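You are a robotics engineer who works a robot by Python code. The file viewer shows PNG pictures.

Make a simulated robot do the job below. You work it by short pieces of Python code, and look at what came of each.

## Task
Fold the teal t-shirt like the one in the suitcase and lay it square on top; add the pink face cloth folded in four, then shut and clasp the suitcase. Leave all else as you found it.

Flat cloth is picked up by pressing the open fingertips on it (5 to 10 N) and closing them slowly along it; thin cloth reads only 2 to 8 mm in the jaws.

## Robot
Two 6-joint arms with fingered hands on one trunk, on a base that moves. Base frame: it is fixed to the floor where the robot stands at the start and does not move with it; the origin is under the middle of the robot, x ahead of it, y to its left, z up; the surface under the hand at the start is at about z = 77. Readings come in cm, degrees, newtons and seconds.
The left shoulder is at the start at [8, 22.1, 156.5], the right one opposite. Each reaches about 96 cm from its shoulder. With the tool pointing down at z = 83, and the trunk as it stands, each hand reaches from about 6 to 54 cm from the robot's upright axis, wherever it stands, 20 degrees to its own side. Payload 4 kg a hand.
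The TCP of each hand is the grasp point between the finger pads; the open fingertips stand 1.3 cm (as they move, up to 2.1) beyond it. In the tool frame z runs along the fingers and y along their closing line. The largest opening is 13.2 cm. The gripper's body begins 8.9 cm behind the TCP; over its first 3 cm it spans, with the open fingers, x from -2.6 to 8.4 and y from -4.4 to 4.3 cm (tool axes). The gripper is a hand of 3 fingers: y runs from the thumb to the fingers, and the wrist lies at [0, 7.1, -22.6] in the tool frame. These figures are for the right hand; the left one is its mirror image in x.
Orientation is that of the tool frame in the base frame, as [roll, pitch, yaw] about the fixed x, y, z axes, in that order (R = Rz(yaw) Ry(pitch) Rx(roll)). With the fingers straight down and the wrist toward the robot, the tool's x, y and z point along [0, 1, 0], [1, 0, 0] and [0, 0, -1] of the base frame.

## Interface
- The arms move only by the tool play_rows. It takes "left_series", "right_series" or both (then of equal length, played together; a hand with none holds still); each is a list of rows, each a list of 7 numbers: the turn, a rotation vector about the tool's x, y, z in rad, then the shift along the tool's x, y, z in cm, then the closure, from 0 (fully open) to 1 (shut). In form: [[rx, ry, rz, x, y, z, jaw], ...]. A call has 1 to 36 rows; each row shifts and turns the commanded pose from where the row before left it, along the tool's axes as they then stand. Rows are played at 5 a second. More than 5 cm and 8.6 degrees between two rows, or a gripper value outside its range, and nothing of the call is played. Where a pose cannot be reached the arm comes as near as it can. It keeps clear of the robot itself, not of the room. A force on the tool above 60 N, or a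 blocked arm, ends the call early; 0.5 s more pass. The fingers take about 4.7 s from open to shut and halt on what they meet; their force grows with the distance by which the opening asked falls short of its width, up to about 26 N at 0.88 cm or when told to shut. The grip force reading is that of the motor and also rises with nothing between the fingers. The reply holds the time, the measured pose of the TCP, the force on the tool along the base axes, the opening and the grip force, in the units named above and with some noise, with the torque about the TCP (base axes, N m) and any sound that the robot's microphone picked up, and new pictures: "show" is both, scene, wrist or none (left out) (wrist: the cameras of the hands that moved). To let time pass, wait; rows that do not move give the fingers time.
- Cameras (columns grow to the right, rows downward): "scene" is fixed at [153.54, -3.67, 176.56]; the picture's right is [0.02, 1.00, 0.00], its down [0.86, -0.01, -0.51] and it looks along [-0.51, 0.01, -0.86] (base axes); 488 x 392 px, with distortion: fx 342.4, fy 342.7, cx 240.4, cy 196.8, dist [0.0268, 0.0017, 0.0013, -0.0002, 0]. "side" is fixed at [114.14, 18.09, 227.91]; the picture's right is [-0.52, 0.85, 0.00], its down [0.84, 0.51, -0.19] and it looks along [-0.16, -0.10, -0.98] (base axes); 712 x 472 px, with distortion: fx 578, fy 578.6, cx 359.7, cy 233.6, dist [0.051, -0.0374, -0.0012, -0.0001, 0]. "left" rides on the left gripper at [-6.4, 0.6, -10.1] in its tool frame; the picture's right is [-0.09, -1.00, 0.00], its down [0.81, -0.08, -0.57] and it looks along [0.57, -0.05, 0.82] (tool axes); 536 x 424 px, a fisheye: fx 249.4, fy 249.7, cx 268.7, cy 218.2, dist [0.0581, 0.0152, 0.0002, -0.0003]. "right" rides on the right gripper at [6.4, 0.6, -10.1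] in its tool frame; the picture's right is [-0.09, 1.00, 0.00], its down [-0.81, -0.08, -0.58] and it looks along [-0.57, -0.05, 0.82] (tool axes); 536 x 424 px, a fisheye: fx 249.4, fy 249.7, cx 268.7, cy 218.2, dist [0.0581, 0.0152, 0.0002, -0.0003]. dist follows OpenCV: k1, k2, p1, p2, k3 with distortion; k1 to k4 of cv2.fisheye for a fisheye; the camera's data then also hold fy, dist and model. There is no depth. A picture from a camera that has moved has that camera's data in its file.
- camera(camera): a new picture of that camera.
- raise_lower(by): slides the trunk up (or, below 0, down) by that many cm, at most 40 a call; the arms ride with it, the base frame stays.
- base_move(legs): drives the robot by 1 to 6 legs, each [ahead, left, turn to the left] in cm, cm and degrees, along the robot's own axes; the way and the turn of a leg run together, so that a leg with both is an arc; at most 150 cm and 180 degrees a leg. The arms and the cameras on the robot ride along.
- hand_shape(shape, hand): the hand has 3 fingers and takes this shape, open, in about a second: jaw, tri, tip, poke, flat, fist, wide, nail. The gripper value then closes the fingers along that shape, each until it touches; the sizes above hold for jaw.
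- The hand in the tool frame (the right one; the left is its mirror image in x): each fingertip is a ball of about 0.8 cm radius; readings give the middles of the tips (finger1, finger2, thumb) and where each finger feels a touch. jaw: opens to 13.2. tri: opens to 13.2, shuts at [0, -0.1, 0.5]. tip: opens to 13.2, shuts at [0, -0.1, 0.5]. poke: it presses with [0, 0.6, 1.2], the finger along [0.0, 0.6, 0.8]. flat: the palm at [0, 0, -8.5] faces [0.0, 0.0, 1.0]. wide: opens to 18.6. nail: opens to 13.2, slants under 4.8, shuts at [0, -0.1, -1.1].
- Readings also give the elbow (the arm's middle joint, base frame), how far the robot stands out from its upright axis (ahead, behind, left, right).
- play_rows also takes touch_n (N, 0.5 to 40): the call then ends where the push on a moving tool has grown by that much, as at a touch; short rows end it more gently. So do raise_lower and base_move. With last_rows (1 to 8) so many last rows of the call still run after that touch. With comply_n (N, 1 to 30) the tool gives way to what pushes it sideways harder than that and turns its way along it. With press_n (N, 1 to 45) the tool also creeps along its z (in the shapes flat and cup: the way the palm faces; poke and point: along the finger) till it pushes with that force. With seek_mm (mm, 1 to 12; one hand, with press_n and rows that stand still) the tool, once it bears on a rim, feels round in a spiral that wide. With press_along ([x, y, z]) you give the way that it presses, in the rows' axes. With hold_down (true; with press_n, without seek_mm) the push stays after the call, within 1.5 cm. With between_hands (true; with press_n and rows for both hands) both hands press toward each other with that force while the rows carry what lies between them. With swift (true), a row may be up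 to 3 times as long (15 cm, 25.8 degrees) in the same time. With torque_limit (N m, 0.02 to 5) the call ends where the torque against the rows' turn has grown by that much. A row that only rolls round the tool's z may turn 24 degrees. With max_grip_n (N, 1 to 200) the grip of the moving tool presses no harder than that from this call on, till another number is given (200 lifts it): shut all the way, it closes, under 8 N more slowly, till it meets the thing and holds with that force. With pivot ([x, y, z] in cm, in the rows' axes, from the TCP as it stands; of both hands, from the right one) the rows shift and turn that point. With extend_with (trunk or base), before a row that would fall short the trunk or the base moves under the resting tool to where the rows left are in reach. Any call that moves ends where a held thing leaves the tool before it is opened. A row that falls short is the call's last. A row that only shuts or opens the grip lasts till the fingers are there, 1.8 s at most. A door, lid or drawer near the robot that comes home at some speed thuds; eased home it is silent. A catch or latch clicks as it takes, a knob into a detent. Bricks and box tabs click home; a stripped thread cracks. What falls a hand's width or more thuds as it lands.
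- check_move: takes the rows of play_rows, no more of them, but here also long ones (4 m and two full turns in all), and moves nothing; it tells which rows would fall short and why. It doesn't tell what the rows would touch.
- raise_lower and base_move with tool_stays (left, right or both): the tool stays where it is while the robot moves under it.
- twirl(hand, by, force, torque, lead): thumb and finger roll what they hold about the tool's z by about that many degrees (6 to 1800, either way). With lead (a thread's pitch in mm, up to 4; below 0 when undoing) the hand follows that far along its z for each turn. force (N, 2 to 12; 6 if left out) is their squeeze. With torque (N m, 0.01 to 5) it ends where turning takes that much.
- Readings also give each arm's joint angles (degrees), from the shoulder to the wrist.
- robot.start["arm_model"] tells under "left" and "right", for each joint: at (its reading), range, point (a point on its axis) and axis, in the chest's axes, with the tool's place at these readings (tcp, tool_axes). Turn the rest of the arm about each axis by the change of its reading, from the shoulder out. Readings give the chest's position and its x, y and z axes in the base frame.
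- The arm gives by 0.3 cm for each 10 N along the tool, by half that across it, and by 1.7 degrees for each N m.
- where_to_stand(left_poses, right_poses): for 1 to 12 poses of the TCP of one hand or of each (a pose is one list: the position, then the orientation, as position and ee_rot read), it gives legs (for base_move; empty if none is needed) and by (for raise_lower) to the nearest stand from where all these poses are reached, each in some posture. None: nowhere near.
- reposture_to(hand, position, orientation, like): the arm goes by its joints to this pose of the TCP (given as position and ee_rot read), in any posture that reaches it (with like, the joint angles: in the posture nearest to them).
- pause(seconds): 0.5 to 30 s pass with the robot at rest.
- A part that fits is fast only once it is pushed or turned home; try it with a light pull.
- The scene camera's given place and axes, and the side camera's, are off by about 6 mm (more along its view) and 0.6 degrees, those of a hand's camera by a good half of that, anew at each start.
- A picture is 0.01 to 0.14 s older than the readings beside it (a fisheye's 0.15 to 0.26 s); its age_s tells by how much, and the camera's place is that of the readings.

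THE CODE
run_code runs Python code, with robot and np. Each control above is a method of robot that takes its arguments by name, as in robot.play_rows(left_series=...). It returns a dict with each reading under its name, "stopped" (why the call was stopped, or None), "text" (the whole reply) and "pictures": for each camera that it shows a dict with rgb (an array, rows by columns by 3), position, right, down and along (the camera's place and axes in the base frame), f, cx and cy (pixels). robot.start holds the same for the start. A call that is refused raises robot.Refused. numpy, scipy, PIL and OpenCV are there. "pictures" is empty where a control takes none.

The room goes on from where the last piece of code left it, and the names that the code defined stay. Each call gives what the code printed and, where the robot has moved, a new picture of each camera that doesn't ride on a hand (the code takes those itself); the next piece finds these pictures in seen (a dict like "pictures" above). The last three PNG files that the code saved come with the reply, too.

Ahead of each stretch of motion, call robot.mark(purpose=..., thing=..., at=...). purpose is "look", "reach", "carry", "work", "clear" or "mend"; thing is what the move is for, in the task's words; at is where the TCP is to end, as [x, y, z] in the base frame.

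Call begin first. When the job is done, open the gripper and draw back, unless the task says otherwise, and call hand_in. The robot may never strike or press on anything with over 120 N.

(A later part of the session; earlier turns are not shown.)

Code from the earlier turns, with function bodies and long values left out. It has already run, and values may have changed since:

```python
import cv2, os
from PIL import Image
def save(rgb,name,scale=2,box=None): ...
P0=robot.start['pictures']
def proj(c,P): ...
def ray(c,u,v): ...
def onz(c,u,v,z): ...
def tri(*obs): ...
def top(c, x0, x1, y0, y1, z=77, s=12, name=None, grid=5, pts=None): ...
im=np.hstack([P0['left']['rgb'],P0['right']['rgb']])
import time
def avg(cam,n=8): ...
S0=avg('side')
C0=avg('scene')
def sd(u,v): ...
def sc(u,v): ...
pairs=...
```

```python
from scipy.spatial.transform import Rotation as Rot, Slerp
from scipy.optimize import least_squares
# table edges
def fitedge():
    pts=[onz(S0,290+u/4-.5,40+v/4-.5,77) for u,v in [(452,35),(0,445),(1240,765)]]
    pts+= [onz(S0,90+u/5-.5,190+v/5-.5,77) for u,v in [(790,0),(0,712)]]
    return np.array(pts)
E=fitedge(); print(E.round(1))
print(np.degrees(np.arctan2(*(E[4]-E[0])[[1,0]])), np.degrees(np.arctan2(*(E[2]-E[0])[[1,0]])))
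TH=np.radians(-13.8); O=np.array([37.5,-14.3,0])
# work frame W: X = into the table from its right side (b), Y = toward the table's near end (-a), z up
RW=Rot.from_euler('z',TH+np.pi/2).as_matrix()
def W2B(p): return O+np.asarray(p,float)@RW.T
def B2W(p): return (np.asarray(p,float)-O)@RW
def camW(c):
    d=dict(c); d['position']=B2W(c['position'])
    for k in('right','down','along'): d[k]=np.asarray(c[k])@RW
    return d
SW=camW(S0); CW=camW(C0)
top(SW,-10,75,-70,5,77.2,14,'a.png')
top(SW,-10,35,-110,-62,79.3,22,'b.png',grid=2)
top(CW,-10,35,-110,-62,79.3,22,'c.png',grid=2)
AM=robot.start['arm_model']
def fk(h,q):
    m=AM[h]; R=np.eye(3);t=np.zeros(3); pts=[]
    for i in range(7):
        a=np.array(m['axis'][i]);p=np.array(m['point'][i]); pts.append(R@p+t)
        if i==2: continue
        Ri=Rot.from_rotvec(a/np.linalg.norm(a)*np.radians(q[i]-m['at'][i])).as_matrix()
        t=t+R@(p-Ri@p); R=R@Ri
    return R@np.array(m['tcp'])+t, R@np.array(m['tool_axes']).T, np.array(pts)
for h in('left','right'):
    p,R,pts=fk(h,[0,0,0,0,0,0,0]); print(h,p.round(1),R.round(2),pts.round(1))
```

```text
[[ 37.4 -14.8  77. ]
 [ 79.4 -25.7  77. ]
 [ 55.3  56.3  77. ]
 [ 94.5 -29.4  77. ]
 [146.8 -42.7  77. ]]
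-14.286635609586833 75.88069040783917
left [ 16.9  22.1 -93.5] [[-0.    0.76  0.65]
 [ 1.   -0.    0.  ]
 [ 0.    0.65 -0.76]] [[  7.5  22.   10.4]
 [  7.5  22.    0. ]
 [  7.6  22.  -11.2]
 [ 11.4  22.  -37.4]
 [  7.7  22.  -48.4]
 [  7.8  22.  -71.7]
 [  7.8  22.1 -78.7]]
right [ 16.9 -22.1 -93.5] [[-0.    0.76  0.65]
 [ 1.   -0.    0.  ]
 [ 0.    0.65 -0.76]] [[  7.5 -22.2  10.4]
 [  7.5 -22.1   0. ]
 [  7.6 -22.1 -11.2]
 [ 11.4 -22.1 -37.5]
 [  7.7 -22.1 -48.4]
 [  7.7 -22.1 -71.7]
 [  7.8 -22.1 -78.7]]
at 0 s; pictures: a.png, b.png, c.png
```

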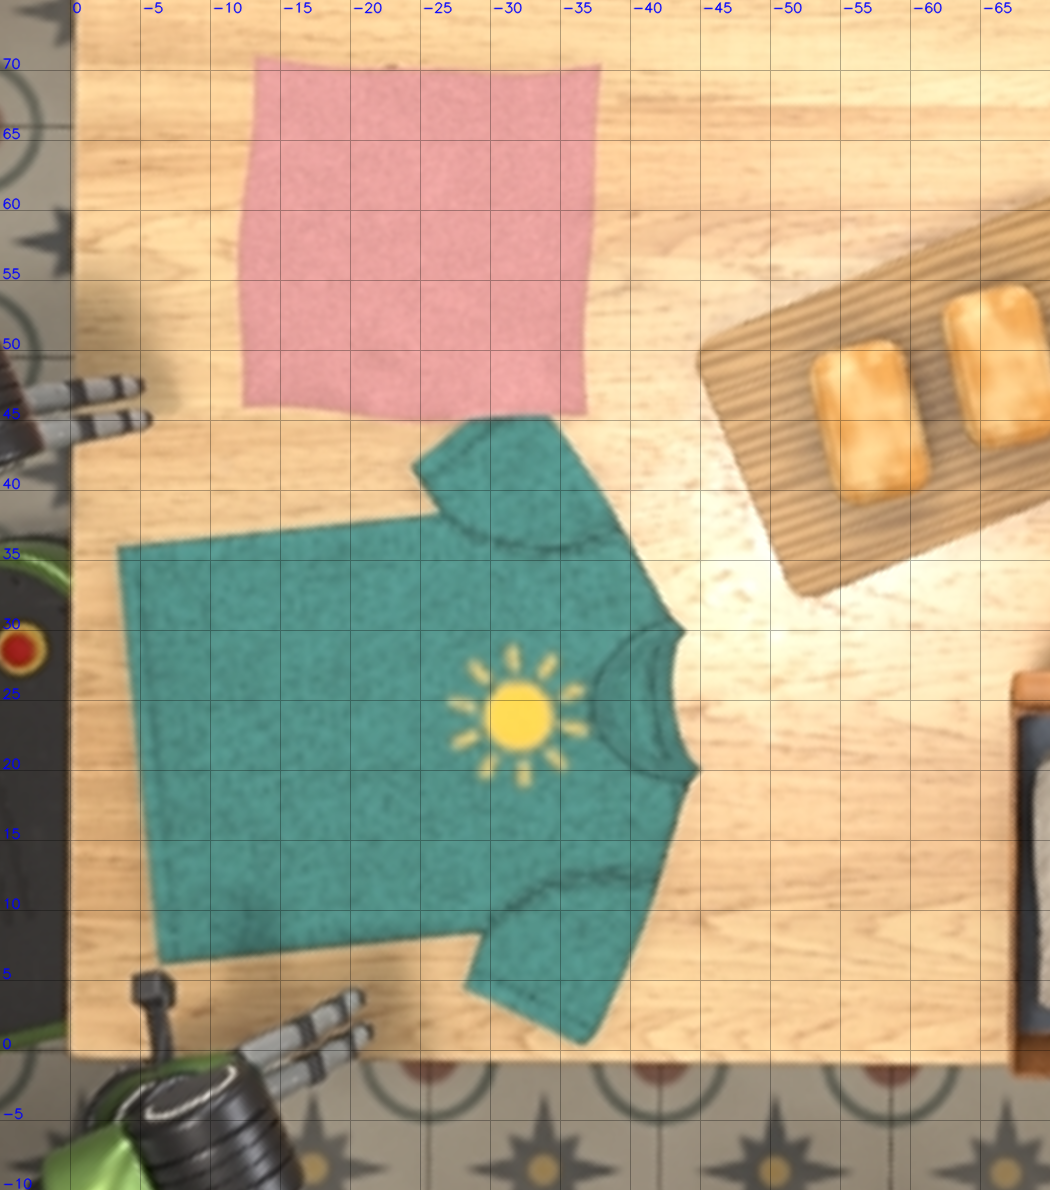

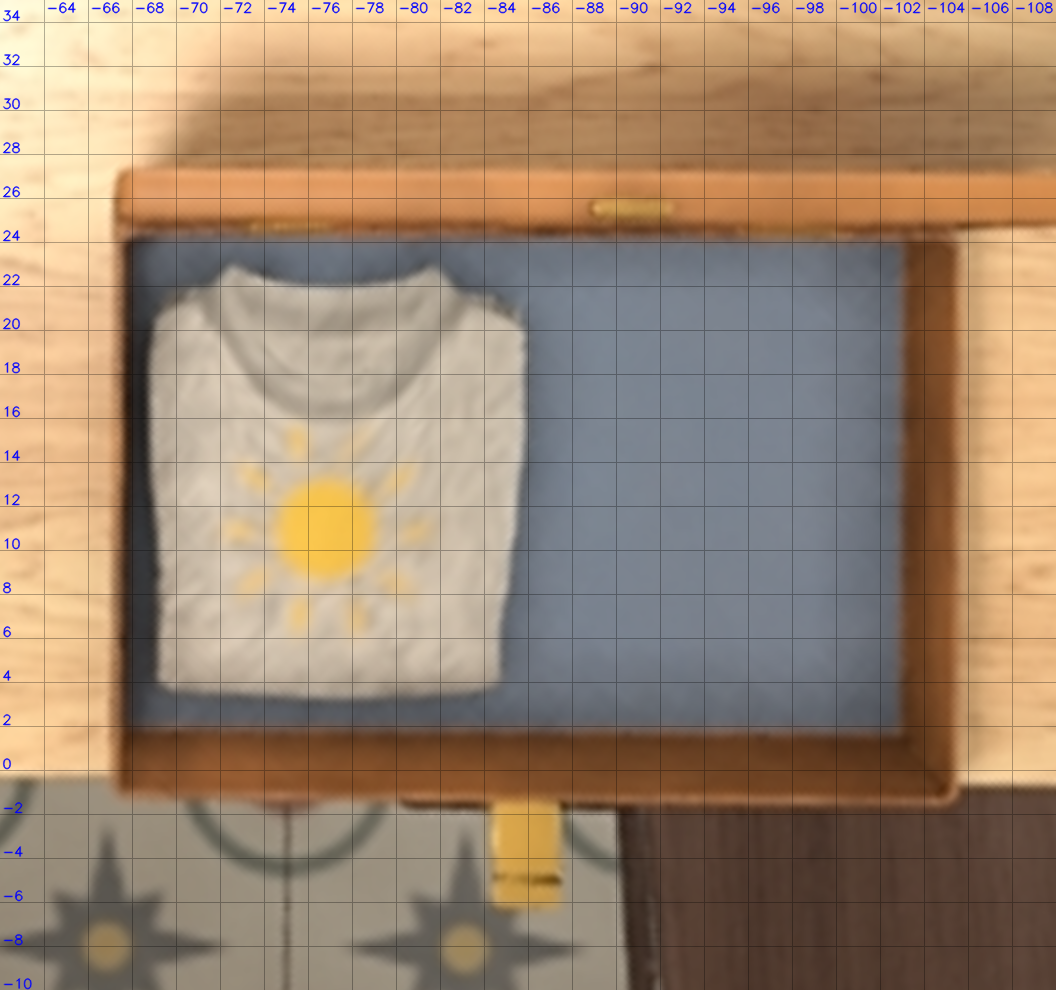

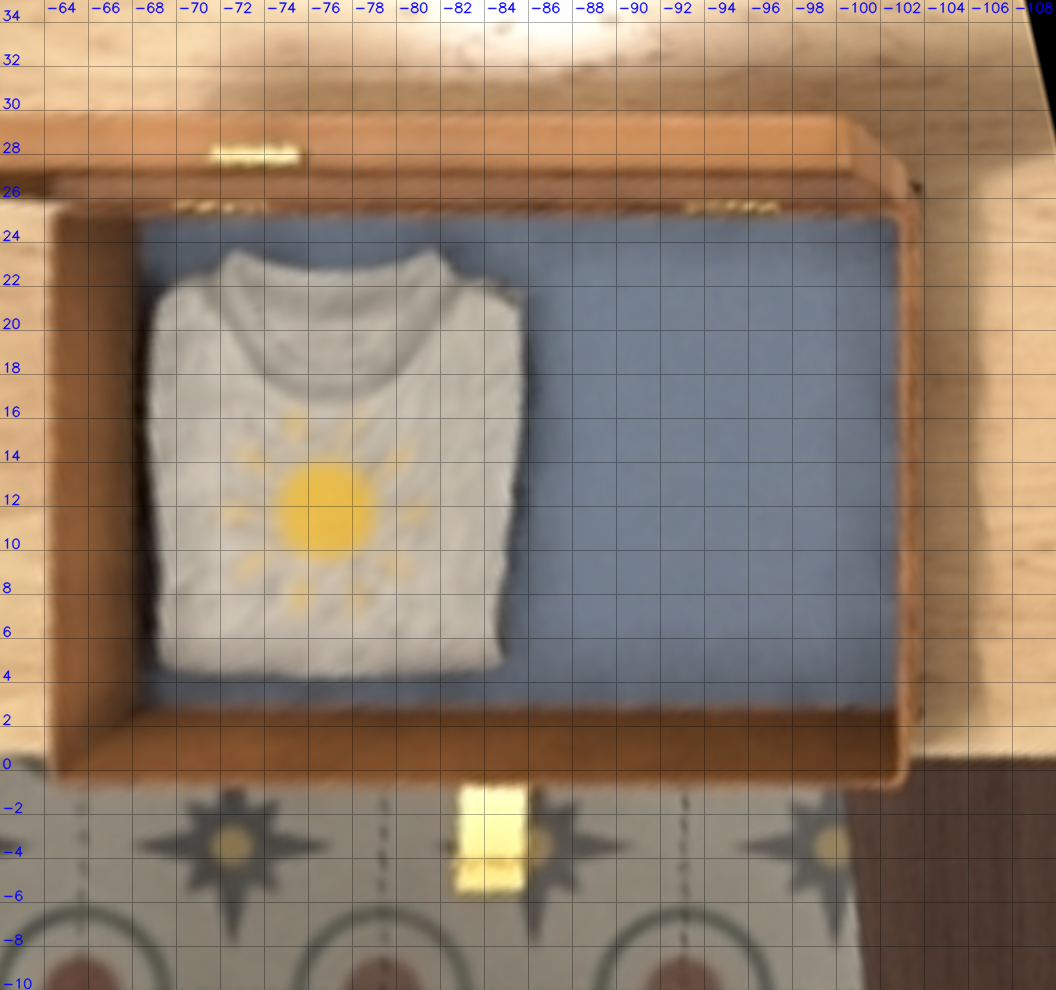

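```python
JI=[0,1,3,4,5,6]
def ik_all(h,p,R):
    """analytic-ish IK in chest frame; returns list of (q, margin)"""
    m=AM[h]; p0,R0,pts=fk(h,[0]*7)
    w_t=R0.T@(pts[5]-p0); w=p+R@w_t
    sh=pts[1]; d=w-sh
    a=pts[3]-pts[1]; b=pts[5]-pts[3]
    la=np.hypot(a[0],a[2]); lb=np.hypot(b[0],b[2]); aa=np.arctan2(a[0],-a[2]); ab=np.arctan2(b[0],-b[2])
    D=np.linalg.norm(d); c=(D*D-la*la-lb*lb)/(2*la*lb)
    if abs(c)>1: return []
    e=np.arccos(c); q4=e+aa-ab
    yaw=np.arctan2(d[1],d[0]); rho=np.hypot(d[0],d[1])
    q2=np.arctan2(rho,-d[2])-np.arctan2(lb*np.sin(e),la+lb*np.cos(e))-aa
    q1=yaw if h=='left' else -yaw
    q=np.degrees([q1,q2,0,q4,0,0,0])
    _,R1,_=fk(h,q)
    Ra=R1@R0.T   # rotation of the forearm
    M=Ra.T@R@R0.T
    s=1 if h=='left' else -1
    out=[]
    al,be,ga=Rot.from_matrix(M).as_euler('ZYZ',degrees=True)
    for A,B,G in((al,be,ga),(al+180,-be,ga+180)):
        wr=lambda x:(x+180)%360-180
        qq=q.copy(); qq[4]=wr(A)*SG[h][0]; qq[5]=B*SG[h][1]; qq[6]=wr(G)*SG[h][2]
        mg=min(min(qq[i]-m['range'][i][0],m['range'][i][1]-qq[i]) for i in JI)
        out.append((qq,mg))
    return out
SG={}
for h in('left','right'):
    p0,R0,_=fk(h,[0]*7); s=[]
    for i,ax in((4,2),(5,1),(6,2)):
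        q=[0]*7;q[i]=20; s.append(np.sign(Rot.from_matrix(fk(h,q)[1]@R0.T).as_rotvec()[ax]))
    SG[h]=s
    m=AM[h]
    print(h,s,[(q.round(1),round(g,1)) for q,g in ik_all(h,np.array(m['tcp']),np.array(m['tool_axes']).T)])
RD=np.array([[0,1,0],[1,0,0],[0,0,-1.]]).T
def ori(yaw=0,fwd=0,side=0):
    """tool y toward yaw (deg, in W); fingers tilted toward +tool y by fwd, toward +tool x by side"""
    return Rot.from_euler('z',yaw,degrees=True).as_matrix()@Rot.from_euler('y',-fwd,degrees=True).as_matrix()@Rot.from_euler('x',side,degrees=True).as_matrix()@RD
def ikW(h,p,R,stand,near=None):
    x,y,hd,zc=stand; Rz=Rot.from_euler('z',hd,degrees=True).as_matrix()
    s=ik_all(h,Rz.T@(np.asarray(p,float)-[x,y,zc]),Rz.T@R)
    if not s: return None,-99
    ref=np.array(AM[h]['at']) if near is None else near
    return min(s,key=lambda t:np.abs(t[0]-ref).sum())
for zc in(156,145,135,125):
  for yaw,fwd in((0,0),(0,15),(0,30),(45,0),(90,0)):
    print(zc,yaw,fwd)
    for z in(112,95,78):
        print('   z',z,[int(ikW('right',[d,-15,z],ori(yaw,fwd),(0,0,0,zc))[1]) for d in range(25,90,5)])
print(robot.where_to_stand(right_poses=[[*W2B([15,-80,80]),180,0,166]],left_poses=[[*W2B([15,-60,80]),180,0,166]])['text'])
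```

```text
left [np.float64(1.0), np.float64(-1.0), np.float64(1.0)] [(array([   8.3,   19.4,    0. ,   55.2,   -5.8, -114.1,   -8.7]), np.float64(0.9)), (array([  8.3,  19.4,   0. ,  55.2, 174.2, 114.1, 171.3]), np.float64(-10.2))]
right [np.float64(-1.0), np.float64(-1.0), np.float64(-1.0)] [(array([  -8.9,   30.3,    0. ,   45.8,    6.3, -115.5,    9.5]), np.float64(-0.5)), (array([  -8.9,   30.3,    0. ,   45.8, -173.7,  115.5, -170.5]), np.float64(-9.7))]
156 0 0
   z 112 [-44, -46, -46, -45, -43, -40, -36, -30, -22, -99, -99, -99, -99]
   z 95 [-16, -18, -18, -18, -16, -13, -8, 2, -99, -99, -99, -99, -99]
   z 78 [11, 10, 11, 14, 22, -99, -99, -99, -99, -99, -99, -99, -99]
156 0 15
   z 112 [-30, -34, -35, -35, -33, -31, -28, -24, -18, -11, 4, -99, -99]
   z 95 [0, -3, -5, -6, -5, -4, -1, 2, 10, -99, -99, -99, -99]
   z 78 [26, 24, 23, 23, 25, 30, -99, -99, -99, -99, -99, -99, -99]
156 0 30
   z 112 [-10, -15, -18, -19, -19, -18, -16, -13, -9, -4, 2, 14, -99]
   z 95 [19, 15, 12, 10, 9, 9, 10, 13, 17, 24, -99, -99, -99]
   z 78 [38, 42, 40, 39, 39, 40, 39, -99, -99, -99, -99, -99, -99]
156 45 0
   z 112 [-44, -43, -40, -38, -35, -32, -28, -23, -16, -1, -99, -99, -99]
   z 95 [-16, -16, -15, -14, -11, -8, -3, 4, -99, -99, -99, -99, -99]
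   z 78 [11, 12, 13, 16, 23, -99, -99, -99, -99, -99, -99, -99, -99]
156 90 0
   z 112 [-23, -20, -17, -14, -11, -8, -5, -1, 3, 9, -99, -99, -99]
   z 95 [0, 2, 4, 6, 8, 11, 14, 19, 27, -99, -99, -99, -99]
   z 78 [23, 25, 28, 30, 34, 27, -99, -99, -99, -99, -99, -99, -99]
145 0 0
   z 112 [-52, -54, -56, -58, -58, -55, -50, -44, -37, -24, -99, -99, -99]
   z 95 [-34, -36, -36, -36, -34, -31, -27, -21, -10, -99, -99, -99, -99]
   z 78 [-6, -8, -9, -8, -6, -2, 6, -99, -99, -99, -99, -99, -99]
145 0 15
   z 112 [-54, -56, -56, -54, -51, -48, -43, -38, -32, -25, -14, -99, -99]
   z 95 [-18, -22, -24, -24, -23, -22, -19, -15, -9, -1, -99, -99, -99]
   z 78 [9, 6, 4, 3, 4, 6, 9, 15, -99, -99, -99, -99, -99]
145 0 30
   z 112 [-41, -43, -44, -42, -40, -37, -33, -29, -24, -19, -11, -2, -99]
   z 95 [1, -3, -6, -8, -9, -8, -7, -4, 0, 4, 12, -99, -99]
   z 78 [28, 24, 21, 20, 19, 19, 21, 24, 29, -99, -99, -99, -99]
145 45 0
   z 112 [-52, -50, -49, -47, -45, -42, -39, -34, -28, -19, -99, -99, -99]
   z 95 [-34, -33, -32, -30, -27, -24, -20, -15, -6, -99, -99, -99, -99]
   z 78 [-6, -6, -5, -4, -1, 1, 8, -99, -99, -99, -99, -99, -99]
145 90 0
   z 112 [-34, -31, -28, -25, -22, -19, -15, -11, -7, -1, 7, -99, -99]
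   z 95 [-15, -12, -10, -7, -5, -2, 1, 5, 10, 17, -99, -99, -99]
   z 78 [7, 10, 12, 14, 16, 19, 23, 30, -99, -99, -99, -99, -99]
135 0 0
   z 112 [-33, -38, -43, -48, -53, -58, -59, -55, -47, -35, -99, -99, -99]
   z 95 [-51, -52, -52, -51, -49, -46, -41, -36, -28, -9, -99, -99, -99]
   z 78 [-22, -24, -25, -25, -23, -20, -15, -8, -99, -99, -99, -99, -99]
135 0 15
   z 112 [-38, -44, -49, -55, -59, -60, -56, -50, -43, -35, -24, -99, -99]
   z 95 [-39, -42, -42, -42, -40, -37, -34, -29, -24, -16, -4, -99, -99]
   z 78 [-6, -10, -12, -12, -12, -10, -8, -4, 2, 13, -99, -99, -99]
135 0 30
   z 112 [-47, -53, -59, -62, -58, -53, -48, -42, -36, -30, -22, -12, -99]
   z 95 [-20, -24, -27, -27, -27, -25, -23, -19, -15, -10, -3, 7, -99]
   z 78 [13, 8, 5, 3, 2, 2, 4, 6, 10, 16, 27, -99, -99]
135 45 0
   z 112 [-32, -37, -40, -43, -45, -45, -44, -41, -36, -28, -99, -99, -99]
   z 95 [-51, -48, -45, -43, -40, -36, -32, -27, -21, -10, -99, -99, -99]
   z 78 [-22, -22, -21, -20, -17, -14, -10, -3, -99, -99, -99, -99, -99]
135 90 0
   z 112 [-27, -29, -29, -28, -27, -24, -22, -18, -13, -8, 0, -99, -99]
   z 95 [-29, -25, -21, -19, -16, -12, -9, -5, 0, 5, 15, -99, -99]
   z 78 [-5, -3, -1, 1, 3, 6, 9, 13, 19, -99, -99, -99, -99]
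125 0 0
   z 112 [-14, -22, -29, -36, -42, -49, -56, -60, -54, -41, -99, -99, -99]
   z 95 [-47, -50, -53, -56, -59, -58, -54, -48, -40, -28, -99, -99, -99]
   z 78 [-39, -41, -41, -41, -39, -36, -31, -26, -16, -99, -99, -99, -99]
125 0 15
   z 112 [-16, -25, -34, -41, -48, -55, -60, -58, -51, -42, -30, -99, -99]
   z 95 [-55, -57, -59, -58, -56, -52, -47, -42, -36, -28, -18, -99, -99]
   z 78 [-24, -28, -29, -29, -28, -26, -23, -19, -14, -6, -99, -99, -99]
125 0 30
   z 112 [-17, -29, -39, -47, -55, -62, -59, -53, -46, -38, -30, -18, -99]
   z 95 [-52, -52, -51, -49, -46, -42, -38, -33, -28, -22, -15, -5, -99]
   z 78 [-4, -9, -12, -14, -14, -13, -11, -9, -5, 0, 7, 20, -99]
125 45 0
   z 112 [-14, -21, -28, -33, -38, -42, -44, -44, -40, -33, -99, -99, -99]
   z 95 [-47, -47, -48, -47, -46, -44, -41, -37, -31, -22, -99, -99, -99]
   z 78 [-39, -38, -36, -34, -31, -28, -24, -19, -11, -99, -99, -99, -99]
125 90 0
   z 112 [-13, -19, -23, -26, -27, -27, -25, -22, -18, -13, -4, -99, -99]
   z 95 [-34, -31, -29, -26, -24, -21, -17, -13, -9, -3, 4, -99, -99]
   z 78 [-19, -16, -13, -11, -8, -5, -2, 1, 6, 13, -99, -99, -99]
legs: [[97.5, -30.0, 0.0], [0.0, 0.0, 60.0]]
by: 0.0
at 0 s; pictures: scene, side
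```

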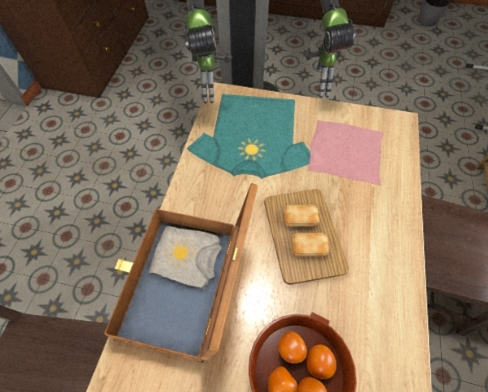

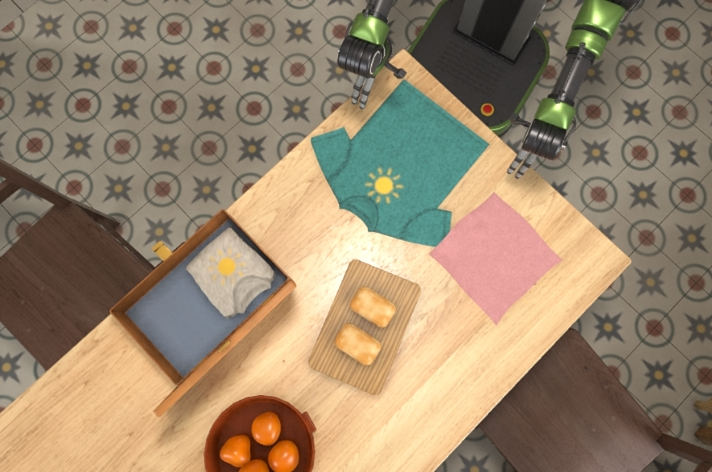

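```python
def best(h,p,R,stand):
    x,y,hd,zc=stand; Rz=Rot.from_euler('z',hd,degrees=True).as_matrix()
    s=ik_all(h,Rz.T@(np.asarray(p,float)-[x,y,zc]),Rz.T@R)
    s=[t for t in s if t[0][5]<0]
    return s[0] if s else (None,-99)
for zc in(150,140):
  for z in (78,110):
    print('chest',zc,'z',z,' d=',list(range(30,85,5)))
    for yaw in range(-165,181,30):
        print('  yaw',yaw,[int(best('right',[d,-12,z],ori(yaw,0),(0,0,0,zc))[1]) for d in range(30,85,5)], (best('right',[50,-12,z],ori(yaw,0),(0,0,0,zc))[0]).round())
for zc in(158,150):
  for fwd in (30,45,60,75):
    print(zc,fwd)
    for z in(112,100,90,80):
        print('   z',z,[int(best('right',[d,-15,z],ori(0,fwd),(0,0,0,zc))[1]) for d in range(25,95,5)])
```

```text
chest 150 z 78  d= [30, 35, 40, 45, 50, 55, 60, 65, 70, 75, 80]
  yaw -165 [14, 3, -3, -7, -4, -2, 0, 5, -99, -99, -99] [-13.   1.   0.  75.   2. -36. 177.]
  yaw -135 [38, 40, 42, 44, 45, 48, 45, -99, -99, -99, -99] [ -8.   3.   0.  73.  33. -46. 126.]
  yaw -105 [43, 50, 49, 48, 49, 51, 31, -99, -99, -99, -99] [ -5.   8.   0.  67.  42. -65.  95.]
  yaw -75 [31, 30, 29, 30, 31, 36, -99, -99, -99, -99, -99] [ -4.  14.   0.  58.  40. -83.  70.]
  yaw -45 [15, 14, 14, 15, 19, -99, -99, -99, -99, -99, -99] [ -6.  21.   0.  47.  30. -96.  47.]
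  yaw -15 [4, 3, 4, 7, 13, -99, -99, -99, -99, -99, -99] [ -10.   27.    0.   38.   16. -102.   23.]
  yaw 15 [0, 0, 0, 4, 11, -99, -99, -99, -99, -99, -99] [ -14.   30.    0.   33.   -1. -103.   -1.]
  yaw 45 [0, 1, 3, 7, 13, -99, -99, -99, -99, -99, -99] [ -18.   27.    0.   38.  -18. -101.  -25.]
  yaw 75 [7, 9, 12, 15, 20, 19, -99, -99, -99, -99, -99] [-21.  21.   0.  48. -32. -94. -49.]
  yaw 105 [21, 24, 26, 30, 33, 38, -99, -99, -99, -99, -99] [-23.  14.   0.  59. -40. -81. -73.]
  yaw 135 [39, 43, 45, 48, 51, 53, 36, -99, -99, -99, -99] [-22.   7.   0.  67. -42. -63. -97.]
  yaw 165 [41, 47, 48, 44, 41, 40, 41, 20, -99, -99, -99] [ -19.    2.    0.   73.  -30.  -45. -130.]
chest 150 z 110  d= [30, 35, 40, 45, 50, 55, 60, 65, 70, 75, 80]
  yaw -165 [-5, -2, -5, -7, -6, -5, -4, -3, -1, 0, 0] [-13.   6.   0. 124.   1. -90. 179.]
  yaw -135 [-4, 1, 9, 16, 19, 21, 23, 25, 28, 31, 36] [ -8.   8.   0. 122.  23. -95. 152.]
  yaw -105 [-1, 5, 5, 5, 7, 9, 12, 15, 20, 27, -99] [  -5.   12.    0.  116.   40. -108.  129.]
  yaw -75 [-9, -10, -10, -9, -8, -6, -3, 0, 6, 17, -99] [  -4.   17.    0.  109.   49. -123.  109.]
  yaw -45 [-26, -27, -27, -26, -24, -22, -18, -13, -5, -99, -99] [  -6.   21.    0.  103.   51. -140.   87.]
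  yaw -15 [-42, -43, -42, -41, -39, -36, -31, -24, -8, -99, -99] [ -10.   24.    0.   98.   39. -155.   55.]
  yaw 15 [-55, -55, -53, -50, -46, -41, -35, -27, -99, -99, -99] [ -14.   25.    0.   96.   -3. -162.   -4.]
  yaw 45 [-51, -48, -45, -41, -38, -33, -28, -21, -8, -99, -99] [ -18.   24.    0.   98.  -41. -153.  -59.]
  yaw 75 [-36, -32, -29, -26, -22, -19, -14, -9, -1, -99, -99] [ -21.   21.    0.  103.  -51. -138.  -89.]
  yaw 105 [-20, -16, -13, -9, -6, -2, 1, 5, 11, 20, -99] [ -23.   16.    0.  110.  -49. -122. -111.]
  yaw 135 [-3, 0, 2, 5, 8, 12, 15, 20, 25, 32, 27] [ -22.   12.    0.  117.  -38. -106. -131.]
  yaw 165 [-2, 3, 9, 16, 17, 16, 16, 16, 16, 17, 20] [ -19.    8.    0.  122.  -21.  -94. -155.]
chest 140 z 78  d= [30, 35, 40, 45, 50, 55, 60, 65, 70, 75, 80]
  yaw -165 [9, 1, -4, -7, -5, -3, -1, 0, 2, -99, -99] [-13.  -3.   0.  96.   2. -53. 178.]
  yaw -135 [28, 31, 32, 33, 35, 36, 39, 42, 38, -99, -99] [ -8.  -1.   0.  94.  26. -62. 137.]
  yaw -105 [31, 36, 36, 35, 35, 37, 39, 44, -99, -99, -99] [ -5.   4.   0.  88.  38. -79. 107.]
  yaw -75 [19, 17, 16, 16, 17, 19, 23, 27, -99, -99, -99] [ -4.  10.   0.  81.  40. -98.  82.]
  yaw -45 [1, 0, 0, 0, 1, 5, 11, -99, -99, -99, -99] [  -6.   15.    0.   74.   33. -113.   58.]
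  yaw -15 [-11, -12, -12, -11, -8, -3, 8, -99, -99, -99, -99] [ -10.   19.    0.   68.   19. -123.   30.]
  yaw 15 [-17, -18, -17, -15, -11, -5, -99, -99, -99, -99, -99] [ -14.   21.    0.   66.   -1. -127.   -2.]
  yaw 45 [-16, -15, -13, -11, -7, -2, 8, -99, -99, -99, -99] [ -18.   19.    0.   69.  -21. -123.  -33.]
  yaw 75 [-6, -4, -2, 0, 3, 7, 14, -99, -99, -99, -99] [ -21.   15.    0.   74.  -34. -112.  -60.]
  yaw 105 [8, 10, 13, 16, 19, 22, 27, 34, -99, -99, -99] [-23.   9.   0.  82. -40. -96. -85.]
  yaw 135 [27, 30, 33, 35, 37, 40, 44, 49, 26, -99, -99] [ -22.    3.    0.   89.  -37.  -77. -109.]
  yaw 165 [30, 34, 38, 34, 31, 29, 29, 29, 31, -99, -99] [ -19.   -1.    0.   94.  -24.  -60. -140.]
chest 140 z 110  d= [30, 35, 40, 45, 50, 55, 60, 65, 70, 75, 80]
  yaw -165 [-14, -7, -6, -7, -6, -5, -4, -3, -2, -1, 0] [ -13.   18.    0.  130.    1. -108.  179.]
  yaw -135 [-13, -6, -1, 0, 3, 7, 11, 16, 21, 26, 30] [  -8.   19.    0.  128.   25. -111.  159.]
  yaw -105 [-11, -10, -9, -7, -4, -1, 1, 5, 10, 17, 28] [  -5.   22.    0.  122.   44. -120.  141.]
  yaw -75 [-21, -21, -20, -19, -17, -14, -11, -7, -2, 5, -99] [  -4.   26.    0.  115.   59. -132.  124.]
  yaw -45 [-32, -33, -33, -33, -32, -30, -27, -22, -16, -99, -99] [  -6.   30.    0.  108.   67. -147.  107.]
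  yaw -15 [-44, -46, -47, -48, -48, -45, -41, -35, -24, -99, -99] [ -10.   33.    0.  103.   68. -163.   86.]
  yaw 15 [-52, -56, -60, -64, -60, -54, -48, -39, -26, -99, -99] [ -14.   34.    0.  102.  -11. -175.  -12.]
  yaw 45 [-50, -50, -50, -48, -46, -42, -38, -31, -22, -99, -99] [ -18.   32.    0.  104.  -68. -161.  -89.]
  yaw 75 [-39, -37, -35, -33, -30, -26, -22, -17, -11, 1, -99] [ -21.   30.    0.  109.  -67. -145. -109.]
  yaw 105 [-28, -25, -22, -19, -15, -11, -7, -3, 2, 10, -99] [ -23.   26.    0.  116.  -57. -131. -126.]
  yaw 135 [-17, -14, -10, -7, -3, 0, 4, 9, 15, 22, 31] [ -22.   22.    0.  123.  -43. -119. -143.]
  yaw 165 [-11, -5, -2, 0, 4, 8, 11, 12, 13, 14, 16] [ -19.   19.    0.  128.  -22. -110. -161.]
158 30
   z 112 [-6, -11, -14, -16, -16, -15, -13, -10, -6, -1, 5, 19, -99, -99]
   z 100 [15, 10, 7, 5, 4, 4, 5, 8, 12, 18, 20, -99, -99, -99]
   z 90 [30, 26, 23, 21, 21, 21, 23, 26, 32, -99, -99, -99, -99, -99]
   z 80 [38, 42, 40, 39, 39, 40, 39, -99, -99, -99, -99, -99, -99, -99]
158 45
   z 112 [-1, 1, 5, 4, 2, 2, 2, 4, 6, 10, 15, 22, 25, -99]
   z 100 [18, 21, 24, 25, 23, 22, 22, 23, 26, 30, 36, -99, -99, -99]
   z 90 [26, 31, 37, 41, 40, 39, 39, 41, 44, 36, -99, -99, -99, -99]
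   z 80 [34, 39, 45, 51, 57, 58, 48, 30, -99, -99, -99, -99, -99, -99]
158 60
   z 112 [2, 4, 6, 10, 15, 21, 22, 23, 24, 27, 30, 35, 43, -99]
   z 100 [18, 22, 27, 30, 35, 40, 43, 43, 44, 47, 51, 38, -99, -99]
   z 90 [25, 28, 34, 40, 46, 53, 60, 61, 58, 43, -99, -99, -99, -99]
   z 80 [28, 39, 43, 49, 55, 55, 45, 29, -99, -99, -99, -99, -99, -99]
158 75
   z 112 [-2, 11, 12, 15, 18, 23, 29, 36, 44, 47, 50, 54, 54, 28]
   z 100 [-2, 22, 26, 31, 38, 45, 50, 57, 65, 68, 57, 39, -99, -99]
   z 90 [-2, 30, 34, 39, 44, 51, 58, 62, 52, 36, -99, -99, -99, -99]
   z 80 [-2, 36, 46, 51, 48, 41, 27, -99, -99, -99, -99, -99, -99, -99]
150 30
   z 112 [-25, -29, -31, -32, -31, -29, -26, -22, -18, -12, -5, 4, -99, -99]
   z 100 [1, -3, -6, -8, -9, -8, -7, -4, 0, 4, 12, -99, -99, -99]
   z 90 [18, 13, 10, 8, 7, 7, 9, 11, 15, 22, -99, -99, -99, -99]
   z 80 [32, 29, 26, 25, 24, 25, 26, 30, 33, -99, -99, -99, -99, -99]
150 45
   z 112 [-13, -10, -10, -12, -13, -12, -11, -8, -5, -1, 4, 10, 20, -99]
   z 100 [4, 7, 11, 11, 9, 9, 9, 10, 13, 16, 21, 29, -99, -99]
   z 90 [21, 24, 27, 28, 26, 25, 26, 27, 29, 33, 40, -99, -99, -99]
   z 80 [27, 32, 39, 44, 43, 42, 43, 45, 49, 24, -99, -99, -99, -99]
150 60
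   z 112 [-10, -8, -5, 0, 4, 8, 8, 9, 11, 14, 18, 23, 30, 38]
   z 100 [9, 10, 13, 16, 21, 27, 29, 30, 31, 33, 37, 42, 38, -99]
   z 90 [20, 23, 29, 34, 38, 44, 46, 46, 48, 50, 52, 29, -99, -99]
   z 80 [27, 30, 35, 41, 47, 54, 61, 63, 51, 33, -99, -99, -99, -99]
150 75
   z 112 [-2, -2, 0, 2, 6, 12, 18, 25, 32, 34, 37, 41, 46, 49]
   z 100 [-2, 17, 19, 22, 25, 30, 35, 42, 50, 54, 56, 61, 44, -99]
   z 90 [-2, 23, 27, 33, 39, 46, 53, 60, 68, 64, 51, 29, -99, -99]
   z 80 [-2, 32, 36, 41, 46, 53, 60, 56, 44, 21, -99, -99, -99, -99]
at 0 s; pictures: none, as the robot has not moved
```

```python
# cross-check of the fixed cameras with the hand camera pictures of the start
RWc=camW(P0['right']); LWc=camW(P0['left'])
for n,(u,v) in {'hem near':(1115,177),'armpit':(1479,196),'sleeve low':(1447,243),'table corner':(1039,262)}.items():
    print(n,onz(RWc,u/1.6-536-.5,v/1.6-.5,77.1).round(1))
for n,(u,v) in {'hem far':(444,49),'pink':(225,197)}.items():
    print(n,onz(LWc,u/1.6-.5,v/1.6-.5,77.1).round(1))
LAST=robot.start
def brief(r,hs=('left','right')):
    global LAST
    if 'left_position' in r: LAST=r
    print('t',r.get('clock'),'stopped:',r.get('stopped'))
    for h in hs:
        R=RW.T@Rot.from_euler('xyz',r[h+'_ee_rot'],degrees=True).as_matrix()
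        print(' ',h,'W',B2W(r[h+'_position']).round(2),'z',R[:,2].round(2),'yaw',round(np.degrees(np.arctan2(R[1,1],R[0,1])),1),'F',(np.array(r[h+'_ft_force'])@RW).round(1),'w',r[h+'_gripper_width'],'g',r[h+'_grip_force'],'q',np.round(r[h+'_joint angles']).astype(int))
def standW(r=None):
    r=r or LAST; x,y,hd=r['robot x, y, heading']; p=B2W([x,y,0])
    return (p[0],p[1],hd-76.2,r['chest position'][2])
def twist(cur,tgt):
    th=np.radians(tgt[2]-cur[2]); a=np.radians(cur[2])+th/2
    d=np.array(tgt[:2])-np.array(cur[:2]); k=1 if abs(th)<1e-6 else (th/2)/np.sin(th/2)
    return [float(k*(d[0]*np.cos(a)+d[1]*np.sin(a))),float(k*(-d[0]*np.sin(a)+d[1]*np.cos(a))),float(tgt[2]-cur[2])]
leg=twist((0,0,0),(6,-46,35)); print(leg)
robot.mark(purpose='reach',thing='teal t-shirt',at=W2B([16.1,-39.5,79]).tolist())
r=robot.base_move(legs=[leg]); print(r['text']); LAST=r
```

```text
hem near [ 5.7 -5.8 77.1]
armpit [  8.  -28.7  77.1]
sleeve low [  4.4 -27.6  77.1]
table corner [-0.7  0.6 77.1]
hem far [36.3 -2.8 77.1]
pink [ 46.1 -11.5  77.1]
[-8.237649435314777, -46.39318704609744, 35.0]
clock: 3.4
left_position: [28.79, 6.27, 86.94]
left_ee_rot: [-179.9, 0.0, 125.3]
left_ft_force: [-0.3, 0.8, -0.3]
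left_wrist_torque: [-0.14, -0.02, 0.03]
left_gripper_width: 13.2
left_grip_force: 0.1
left_shape: jaw
left_fingertips: [[-1.28, 7.36, 0.55], [1.25, 7.41, 0.51], [-0.06, -7.5, 0.38]]
left_joint angles: [8.3, 19.4, 0.0, 55.2, -5.8, -114.1, -8.7]
left_elbow: [11.2, -11.8, 122.4]
right_position: [58.59, -24.88, 91.36]
right_ee_rot: [-179.9, 0.0, 125.3]
right_ft_force: [-0.5, 0.2, 0.0]
right_wrist_torque: [-0.02, -0.08, 0.02]
right_gripper_width: 13.2
right_grip_force: 0.1
right_shape: jaw
right_fingertips: [[1.17, 7.41, 0.44], [-1.06, 7.42, 0.43], [0.0, -7.44, 0.4]]
right_joint angles: [-8.9, 30.3, 0.0, 45.7, 6.3, -115.5, 9.6]
right_elbow: [41.0, -43.4, 126.1]
trunk travel left (down, up): [-81.8, 2.2]
robot x, y, heading: [5.74, -45.48, 35.3]
stands out: [68.0, 29.0, 33.0, 30.0]
chest position: [6.18, -45.29, 156.5]
chest axes: [[0.8158, 0.5783, -0.0028], [-0.5783, 0.8158, 0.0004], [0.0025, 0.0013, 1.0]]
at 3 s; pictures: scene, side
```

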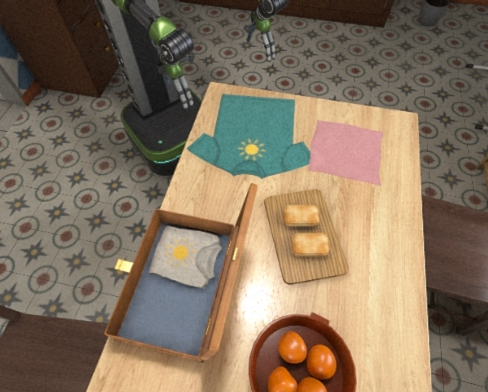

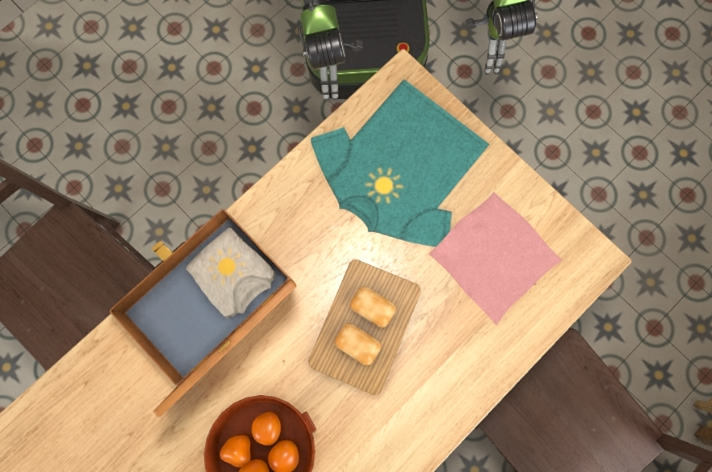

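```python
L1=robot.camera(camera='left')['pictures']['left']; R1=robot.camera(camera='right')['pictures']['right']
save(np.hstack([L1['rgb'],R1['rgb']]),'a.png',1.5)
def driveW(x,y,hd,**kw):
    p=W2B([x,y,0]); leg=twist(LAST['robot x, y, heading'],(p[0],p[1],hd+76.2)); print('leg',np.round(leg,1))
    r=robot.base_move(legs=[leg],**kw); brief(r); print('stand',np.round(standW(),1)); return r
r=driveW(-35,-28.5,5.7)
L2=robot.camera(camera='left')['pictures']['left']; R2=robot.camera(camera='right')['pictures']['right']
save(np.hstack([L2['rgb'],R2['rgb']]),'b.png',1.5)
```

```text
leg [ 18.9 -50.   46.6]
t 7.3 stopped: None
  left W [10.42  5.31 86.92] z [-0. -0. -1.] yaw 6.4 F [-0.   0.2 -1. ] w 13.2 g 0.1 q [   8   19    0   55   -6 -114   -9]
  right W [ 21.46 -36.36  91.39] z [-0. -0. -1.] yaw 6.4 F [-0.5  0.2  0.2] w 13.2 g 0.0 q [  -9   30    0   46    6 -116   10]
stand [-34.6 -29.2   6.7 156.5]
at 7 s; pictures: scene, side, a.png, b.png
```

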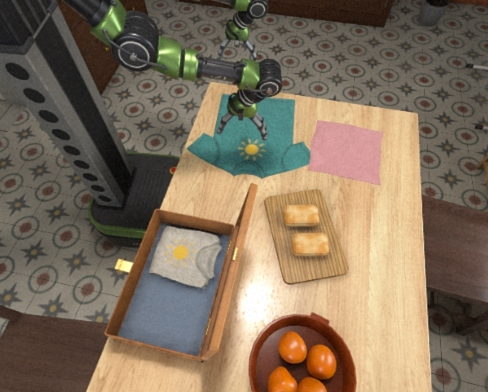

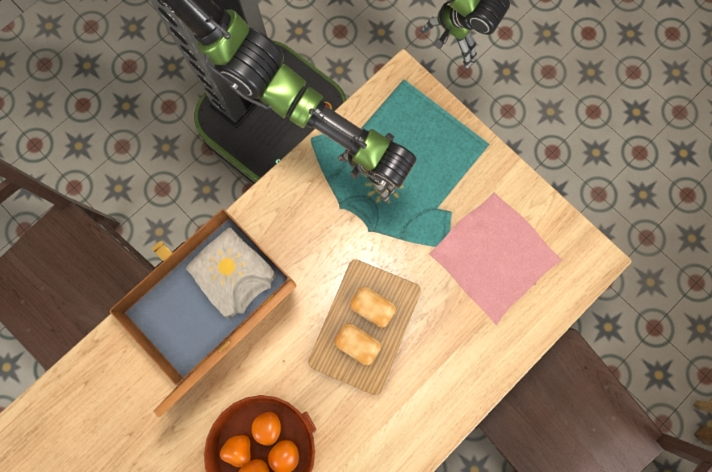

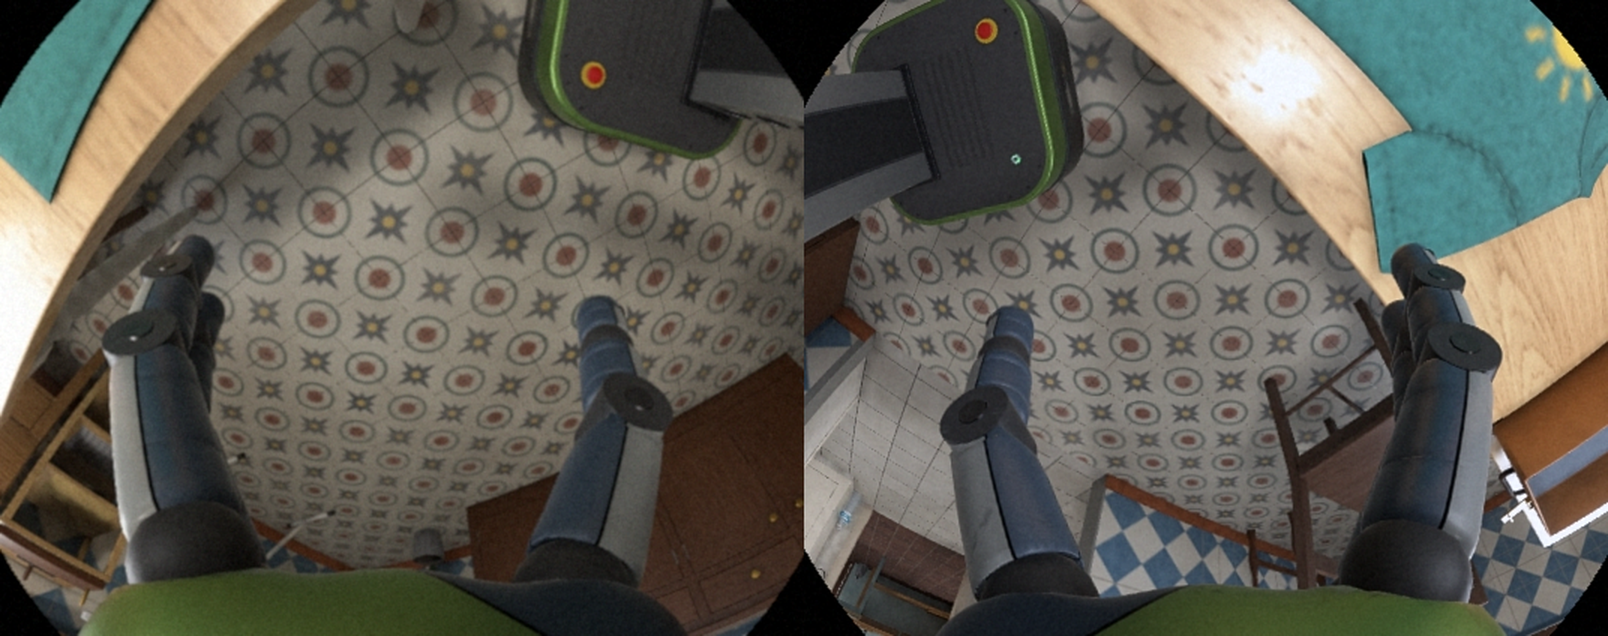

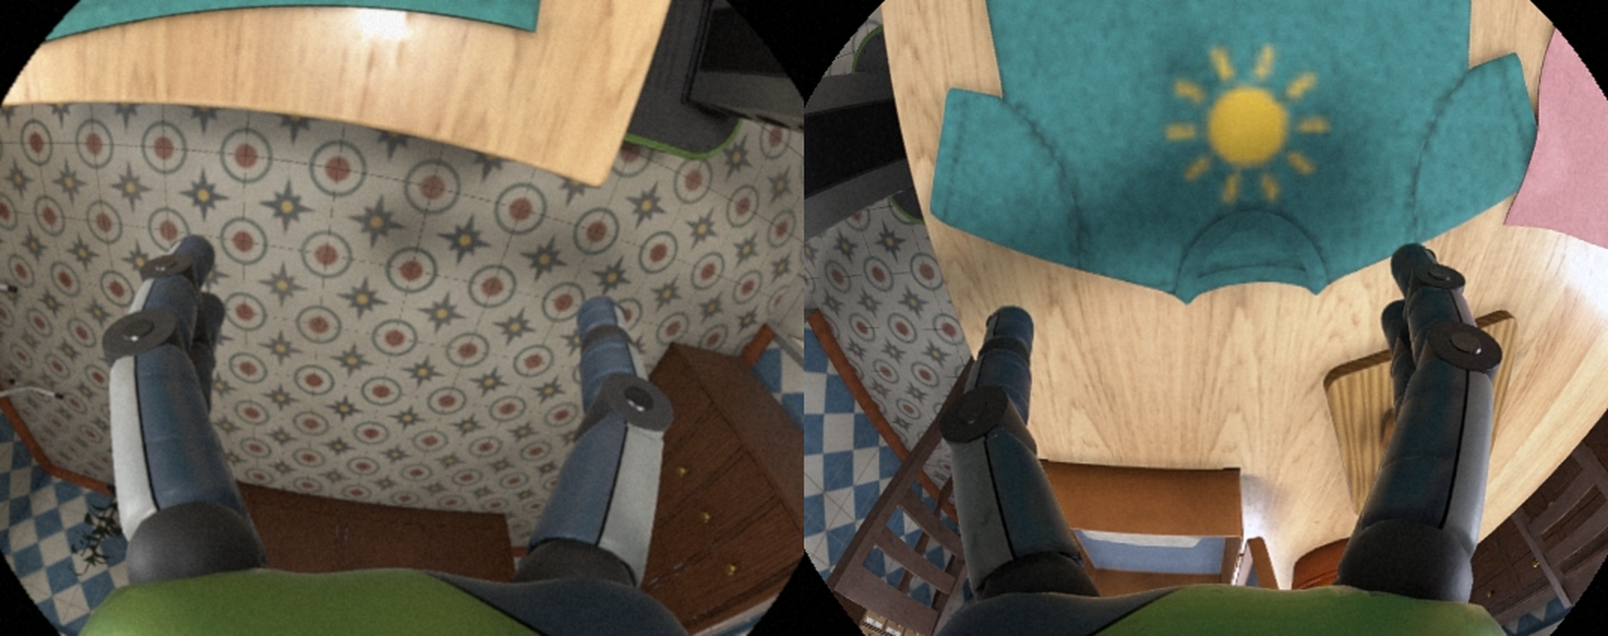

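```python
R2w=camW(R2); L2w=camW(L2)
for n,(u,v) in {'sleeve low':(948,88),'armpit':(1002,97),'sleeve tip':(931,215),'neck a':(1188,303),'neck b':(1319,295),'sun':(1247,125),'far armpit':(1470,68),'far low':(1516,53)}.items():
    print(n,onz(R2w,u/1.5-536-.5,v/1.5-.5,77.15).round(1))
for n,(u,v) in {'hem near':(536,31),'corner':(600,186)}.items():
    print(n,onz(L2w,u/1.5-.5,v/1.5-.5,77.15).round(1))
print('leg',onz(camW(L1),405/1.5,30/1.5,0).round(1),onz(camW(L1),205/1.5,203/1.5,0).round(1))
R1w=camW(R1)
print('chair feet',onz(R1w,1270/1.5-536,380/1.5,0).round(1),onz(R1w,1360/1.5-536,298/1.5,0).round(1))
save(R1['rgb'],'a.png',8,(440,260,536,380))

def poseW(h,r=None):
    r=r or LAST
    return B2W(r[h+'_position']), RW.T@Rot.from_euler('xyz',r[h+'_ee_rot'],degrees=True).as_matrix()
JAW={'left':0.0,'right':0.0}
def rows_from(p,R,seq):
    rows=[]
    for (p1,R1_,j) in seq:
        rv=Rot.from_matrix(R.T@R1_).as_rotvec(); t=R.T@(np.asarray(p1,float)-p)
        rows.append([*map(float,rv),*map(float,t),float(np.clip(j,0,1))]); p,R=np.asarray(p1,float),R1_
    return rows
from scipy.interpolate import PchipInterpolator, CubicSpline
def ease(n,a=0.25):
    t=(np.arange(n)+.5)/n; v=np.minimum(1,np.minimum(t,1-t)/a+0.15) if a>0 else np.ones(n); return np.cumsum(v)/v.sum()
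def path(keys,step=3.0,rstep=7.0,a=0.2,n=None,start=None):
    """keys: {hand:[(p,R,jaw),...]} of equal length; smooth path from the present pose"""
    K={h:[((start[h] if start else (*poseW(h),JAW[h])))]+[(np.asarray(p,float),R,j) for p,R,j in ks] for h,ks in keys.items()}
    m=len(next(iter(K.values()))); c=[0]
    for i in range(1,m):
        c.append(c[-1]+max(1e-3,max(max(np.linalg.norm(k[i][0]-k[i-1][0])/step,np.degrees(Rot.from_matrix(k[i-1][1].T@k[i][1]).magnitude())/rstep,abs(k[i][2]-k[i-1][2])/0.05) for k in K.values())))
    c=np.array(c); n=n or max(1,int(np.ceil(c[-1]/(1-0.72*a))))
    s=np.minimum(ease(n,a)*c[-1],c[-1]); out={}
    for h,k in K.items():
        P=PchipInterpolator(c,np.array([x[0] for x in k]))(s); Rs=Slerp(c,Rot.from_matrix([x[1] for x in k]))(s).as_matrix(); J=np.interp(s,c,[x[2] for x in k])
        out[h]=list(zip(P,Rs,J))
    return out
def margins(seqs,stand=None):
    st=stand or standW()
    for h,seq in seqs.items():
        res=[best(h,p,R,st) for p,R,j in seq]
        print(h,len(seq),'margins',[int(g) for q,g in res])
        qs=[q for q,g in res if q is not None]
        if len(qs)>1: print('   max joint step',np.abs(np.diff(qs,axis=0)).max(0).round(),'end q',qs[-1].round())
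def args(seqs):
    return {h+'_series':rows_from(*poseW(h),seq) for h,seq in seqs.items()}
def check(seqs):
    a=args(seqs); n=len(next(iter(a.values())))
    print('n',n,'max step',[(round(np.linalg.norm(np.array(v)[:,3:6],axis=1).max(),2),round(np.degrees(np.linalg.norm(np.array(v)[:,:3],axis=1).max()),1)) for v in a.values()])
    print(robot.check_move(**{k:v[:36] for k,v in a.items()})['text'])
def play(seqs,**kw):
    a=args(seqs); n=len(next(iter(a.values())))
    for i in range(0,n,36):
        r=robot.play_rows(**{k:v[i:i+36] for k,v in a.items()},**kw)
        if r['stopped']: break
    for h,seq in seqs.items(): JAW[h]=float(seq[-1][2])
    brief(r,tuple(seqs))
    for ln in r['text'].split('\n'):
        if not any(ln.startswith(k) for k in('left_','right_','clock','trunk tr','robot x','stands','chest')): print('  >',ln)
    return r
def fkW(h,q,stand):
    x,y,hd,zc=stand; Rz=Rot.from_euler('z',hd,degrees=True).as_matrix(); p,R,_=fk(h,q); return Rz@p+[x,y,zc],Rz@R
for h in('left','right'):
    p,R=fkW(h,LAST[h+'_joint angles'],standW()); print(h,p.round(2),poseW(h)[0].round(2))
```

```text
sleeve low [  4.1 -28.1  77.2]
armpit [  8.2 -29.3  77.2]
sleeve tip [  0.2 -36.9  77.2]
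neck a [ 20.1 -44.8  77.2]
neck b [ 30.2 -43.8  77.2]
sun [ 23.8 -31.8  77.2]
far armpit [ 38.3 -26.1  77.2]
far low [ 41.9 -24.1  77.2]
hem near [ 6.2 -5.6 77.2]
corner [ 0.1  0.9 77.2]
leg [ 5.1 -3.5  0. ] [74.2 -3.4  0. ]
chair feet [ -53.3 -101.3    0. ] [ -8.8 -95.9   0. ]
left [ 9.93  5.2  87.25] [10.42  5.31 86.92]
right [ 21.13 -36.47  91.69] [ 21.46 -36.36  91.39]
at 7 s; pictures: a.png
```

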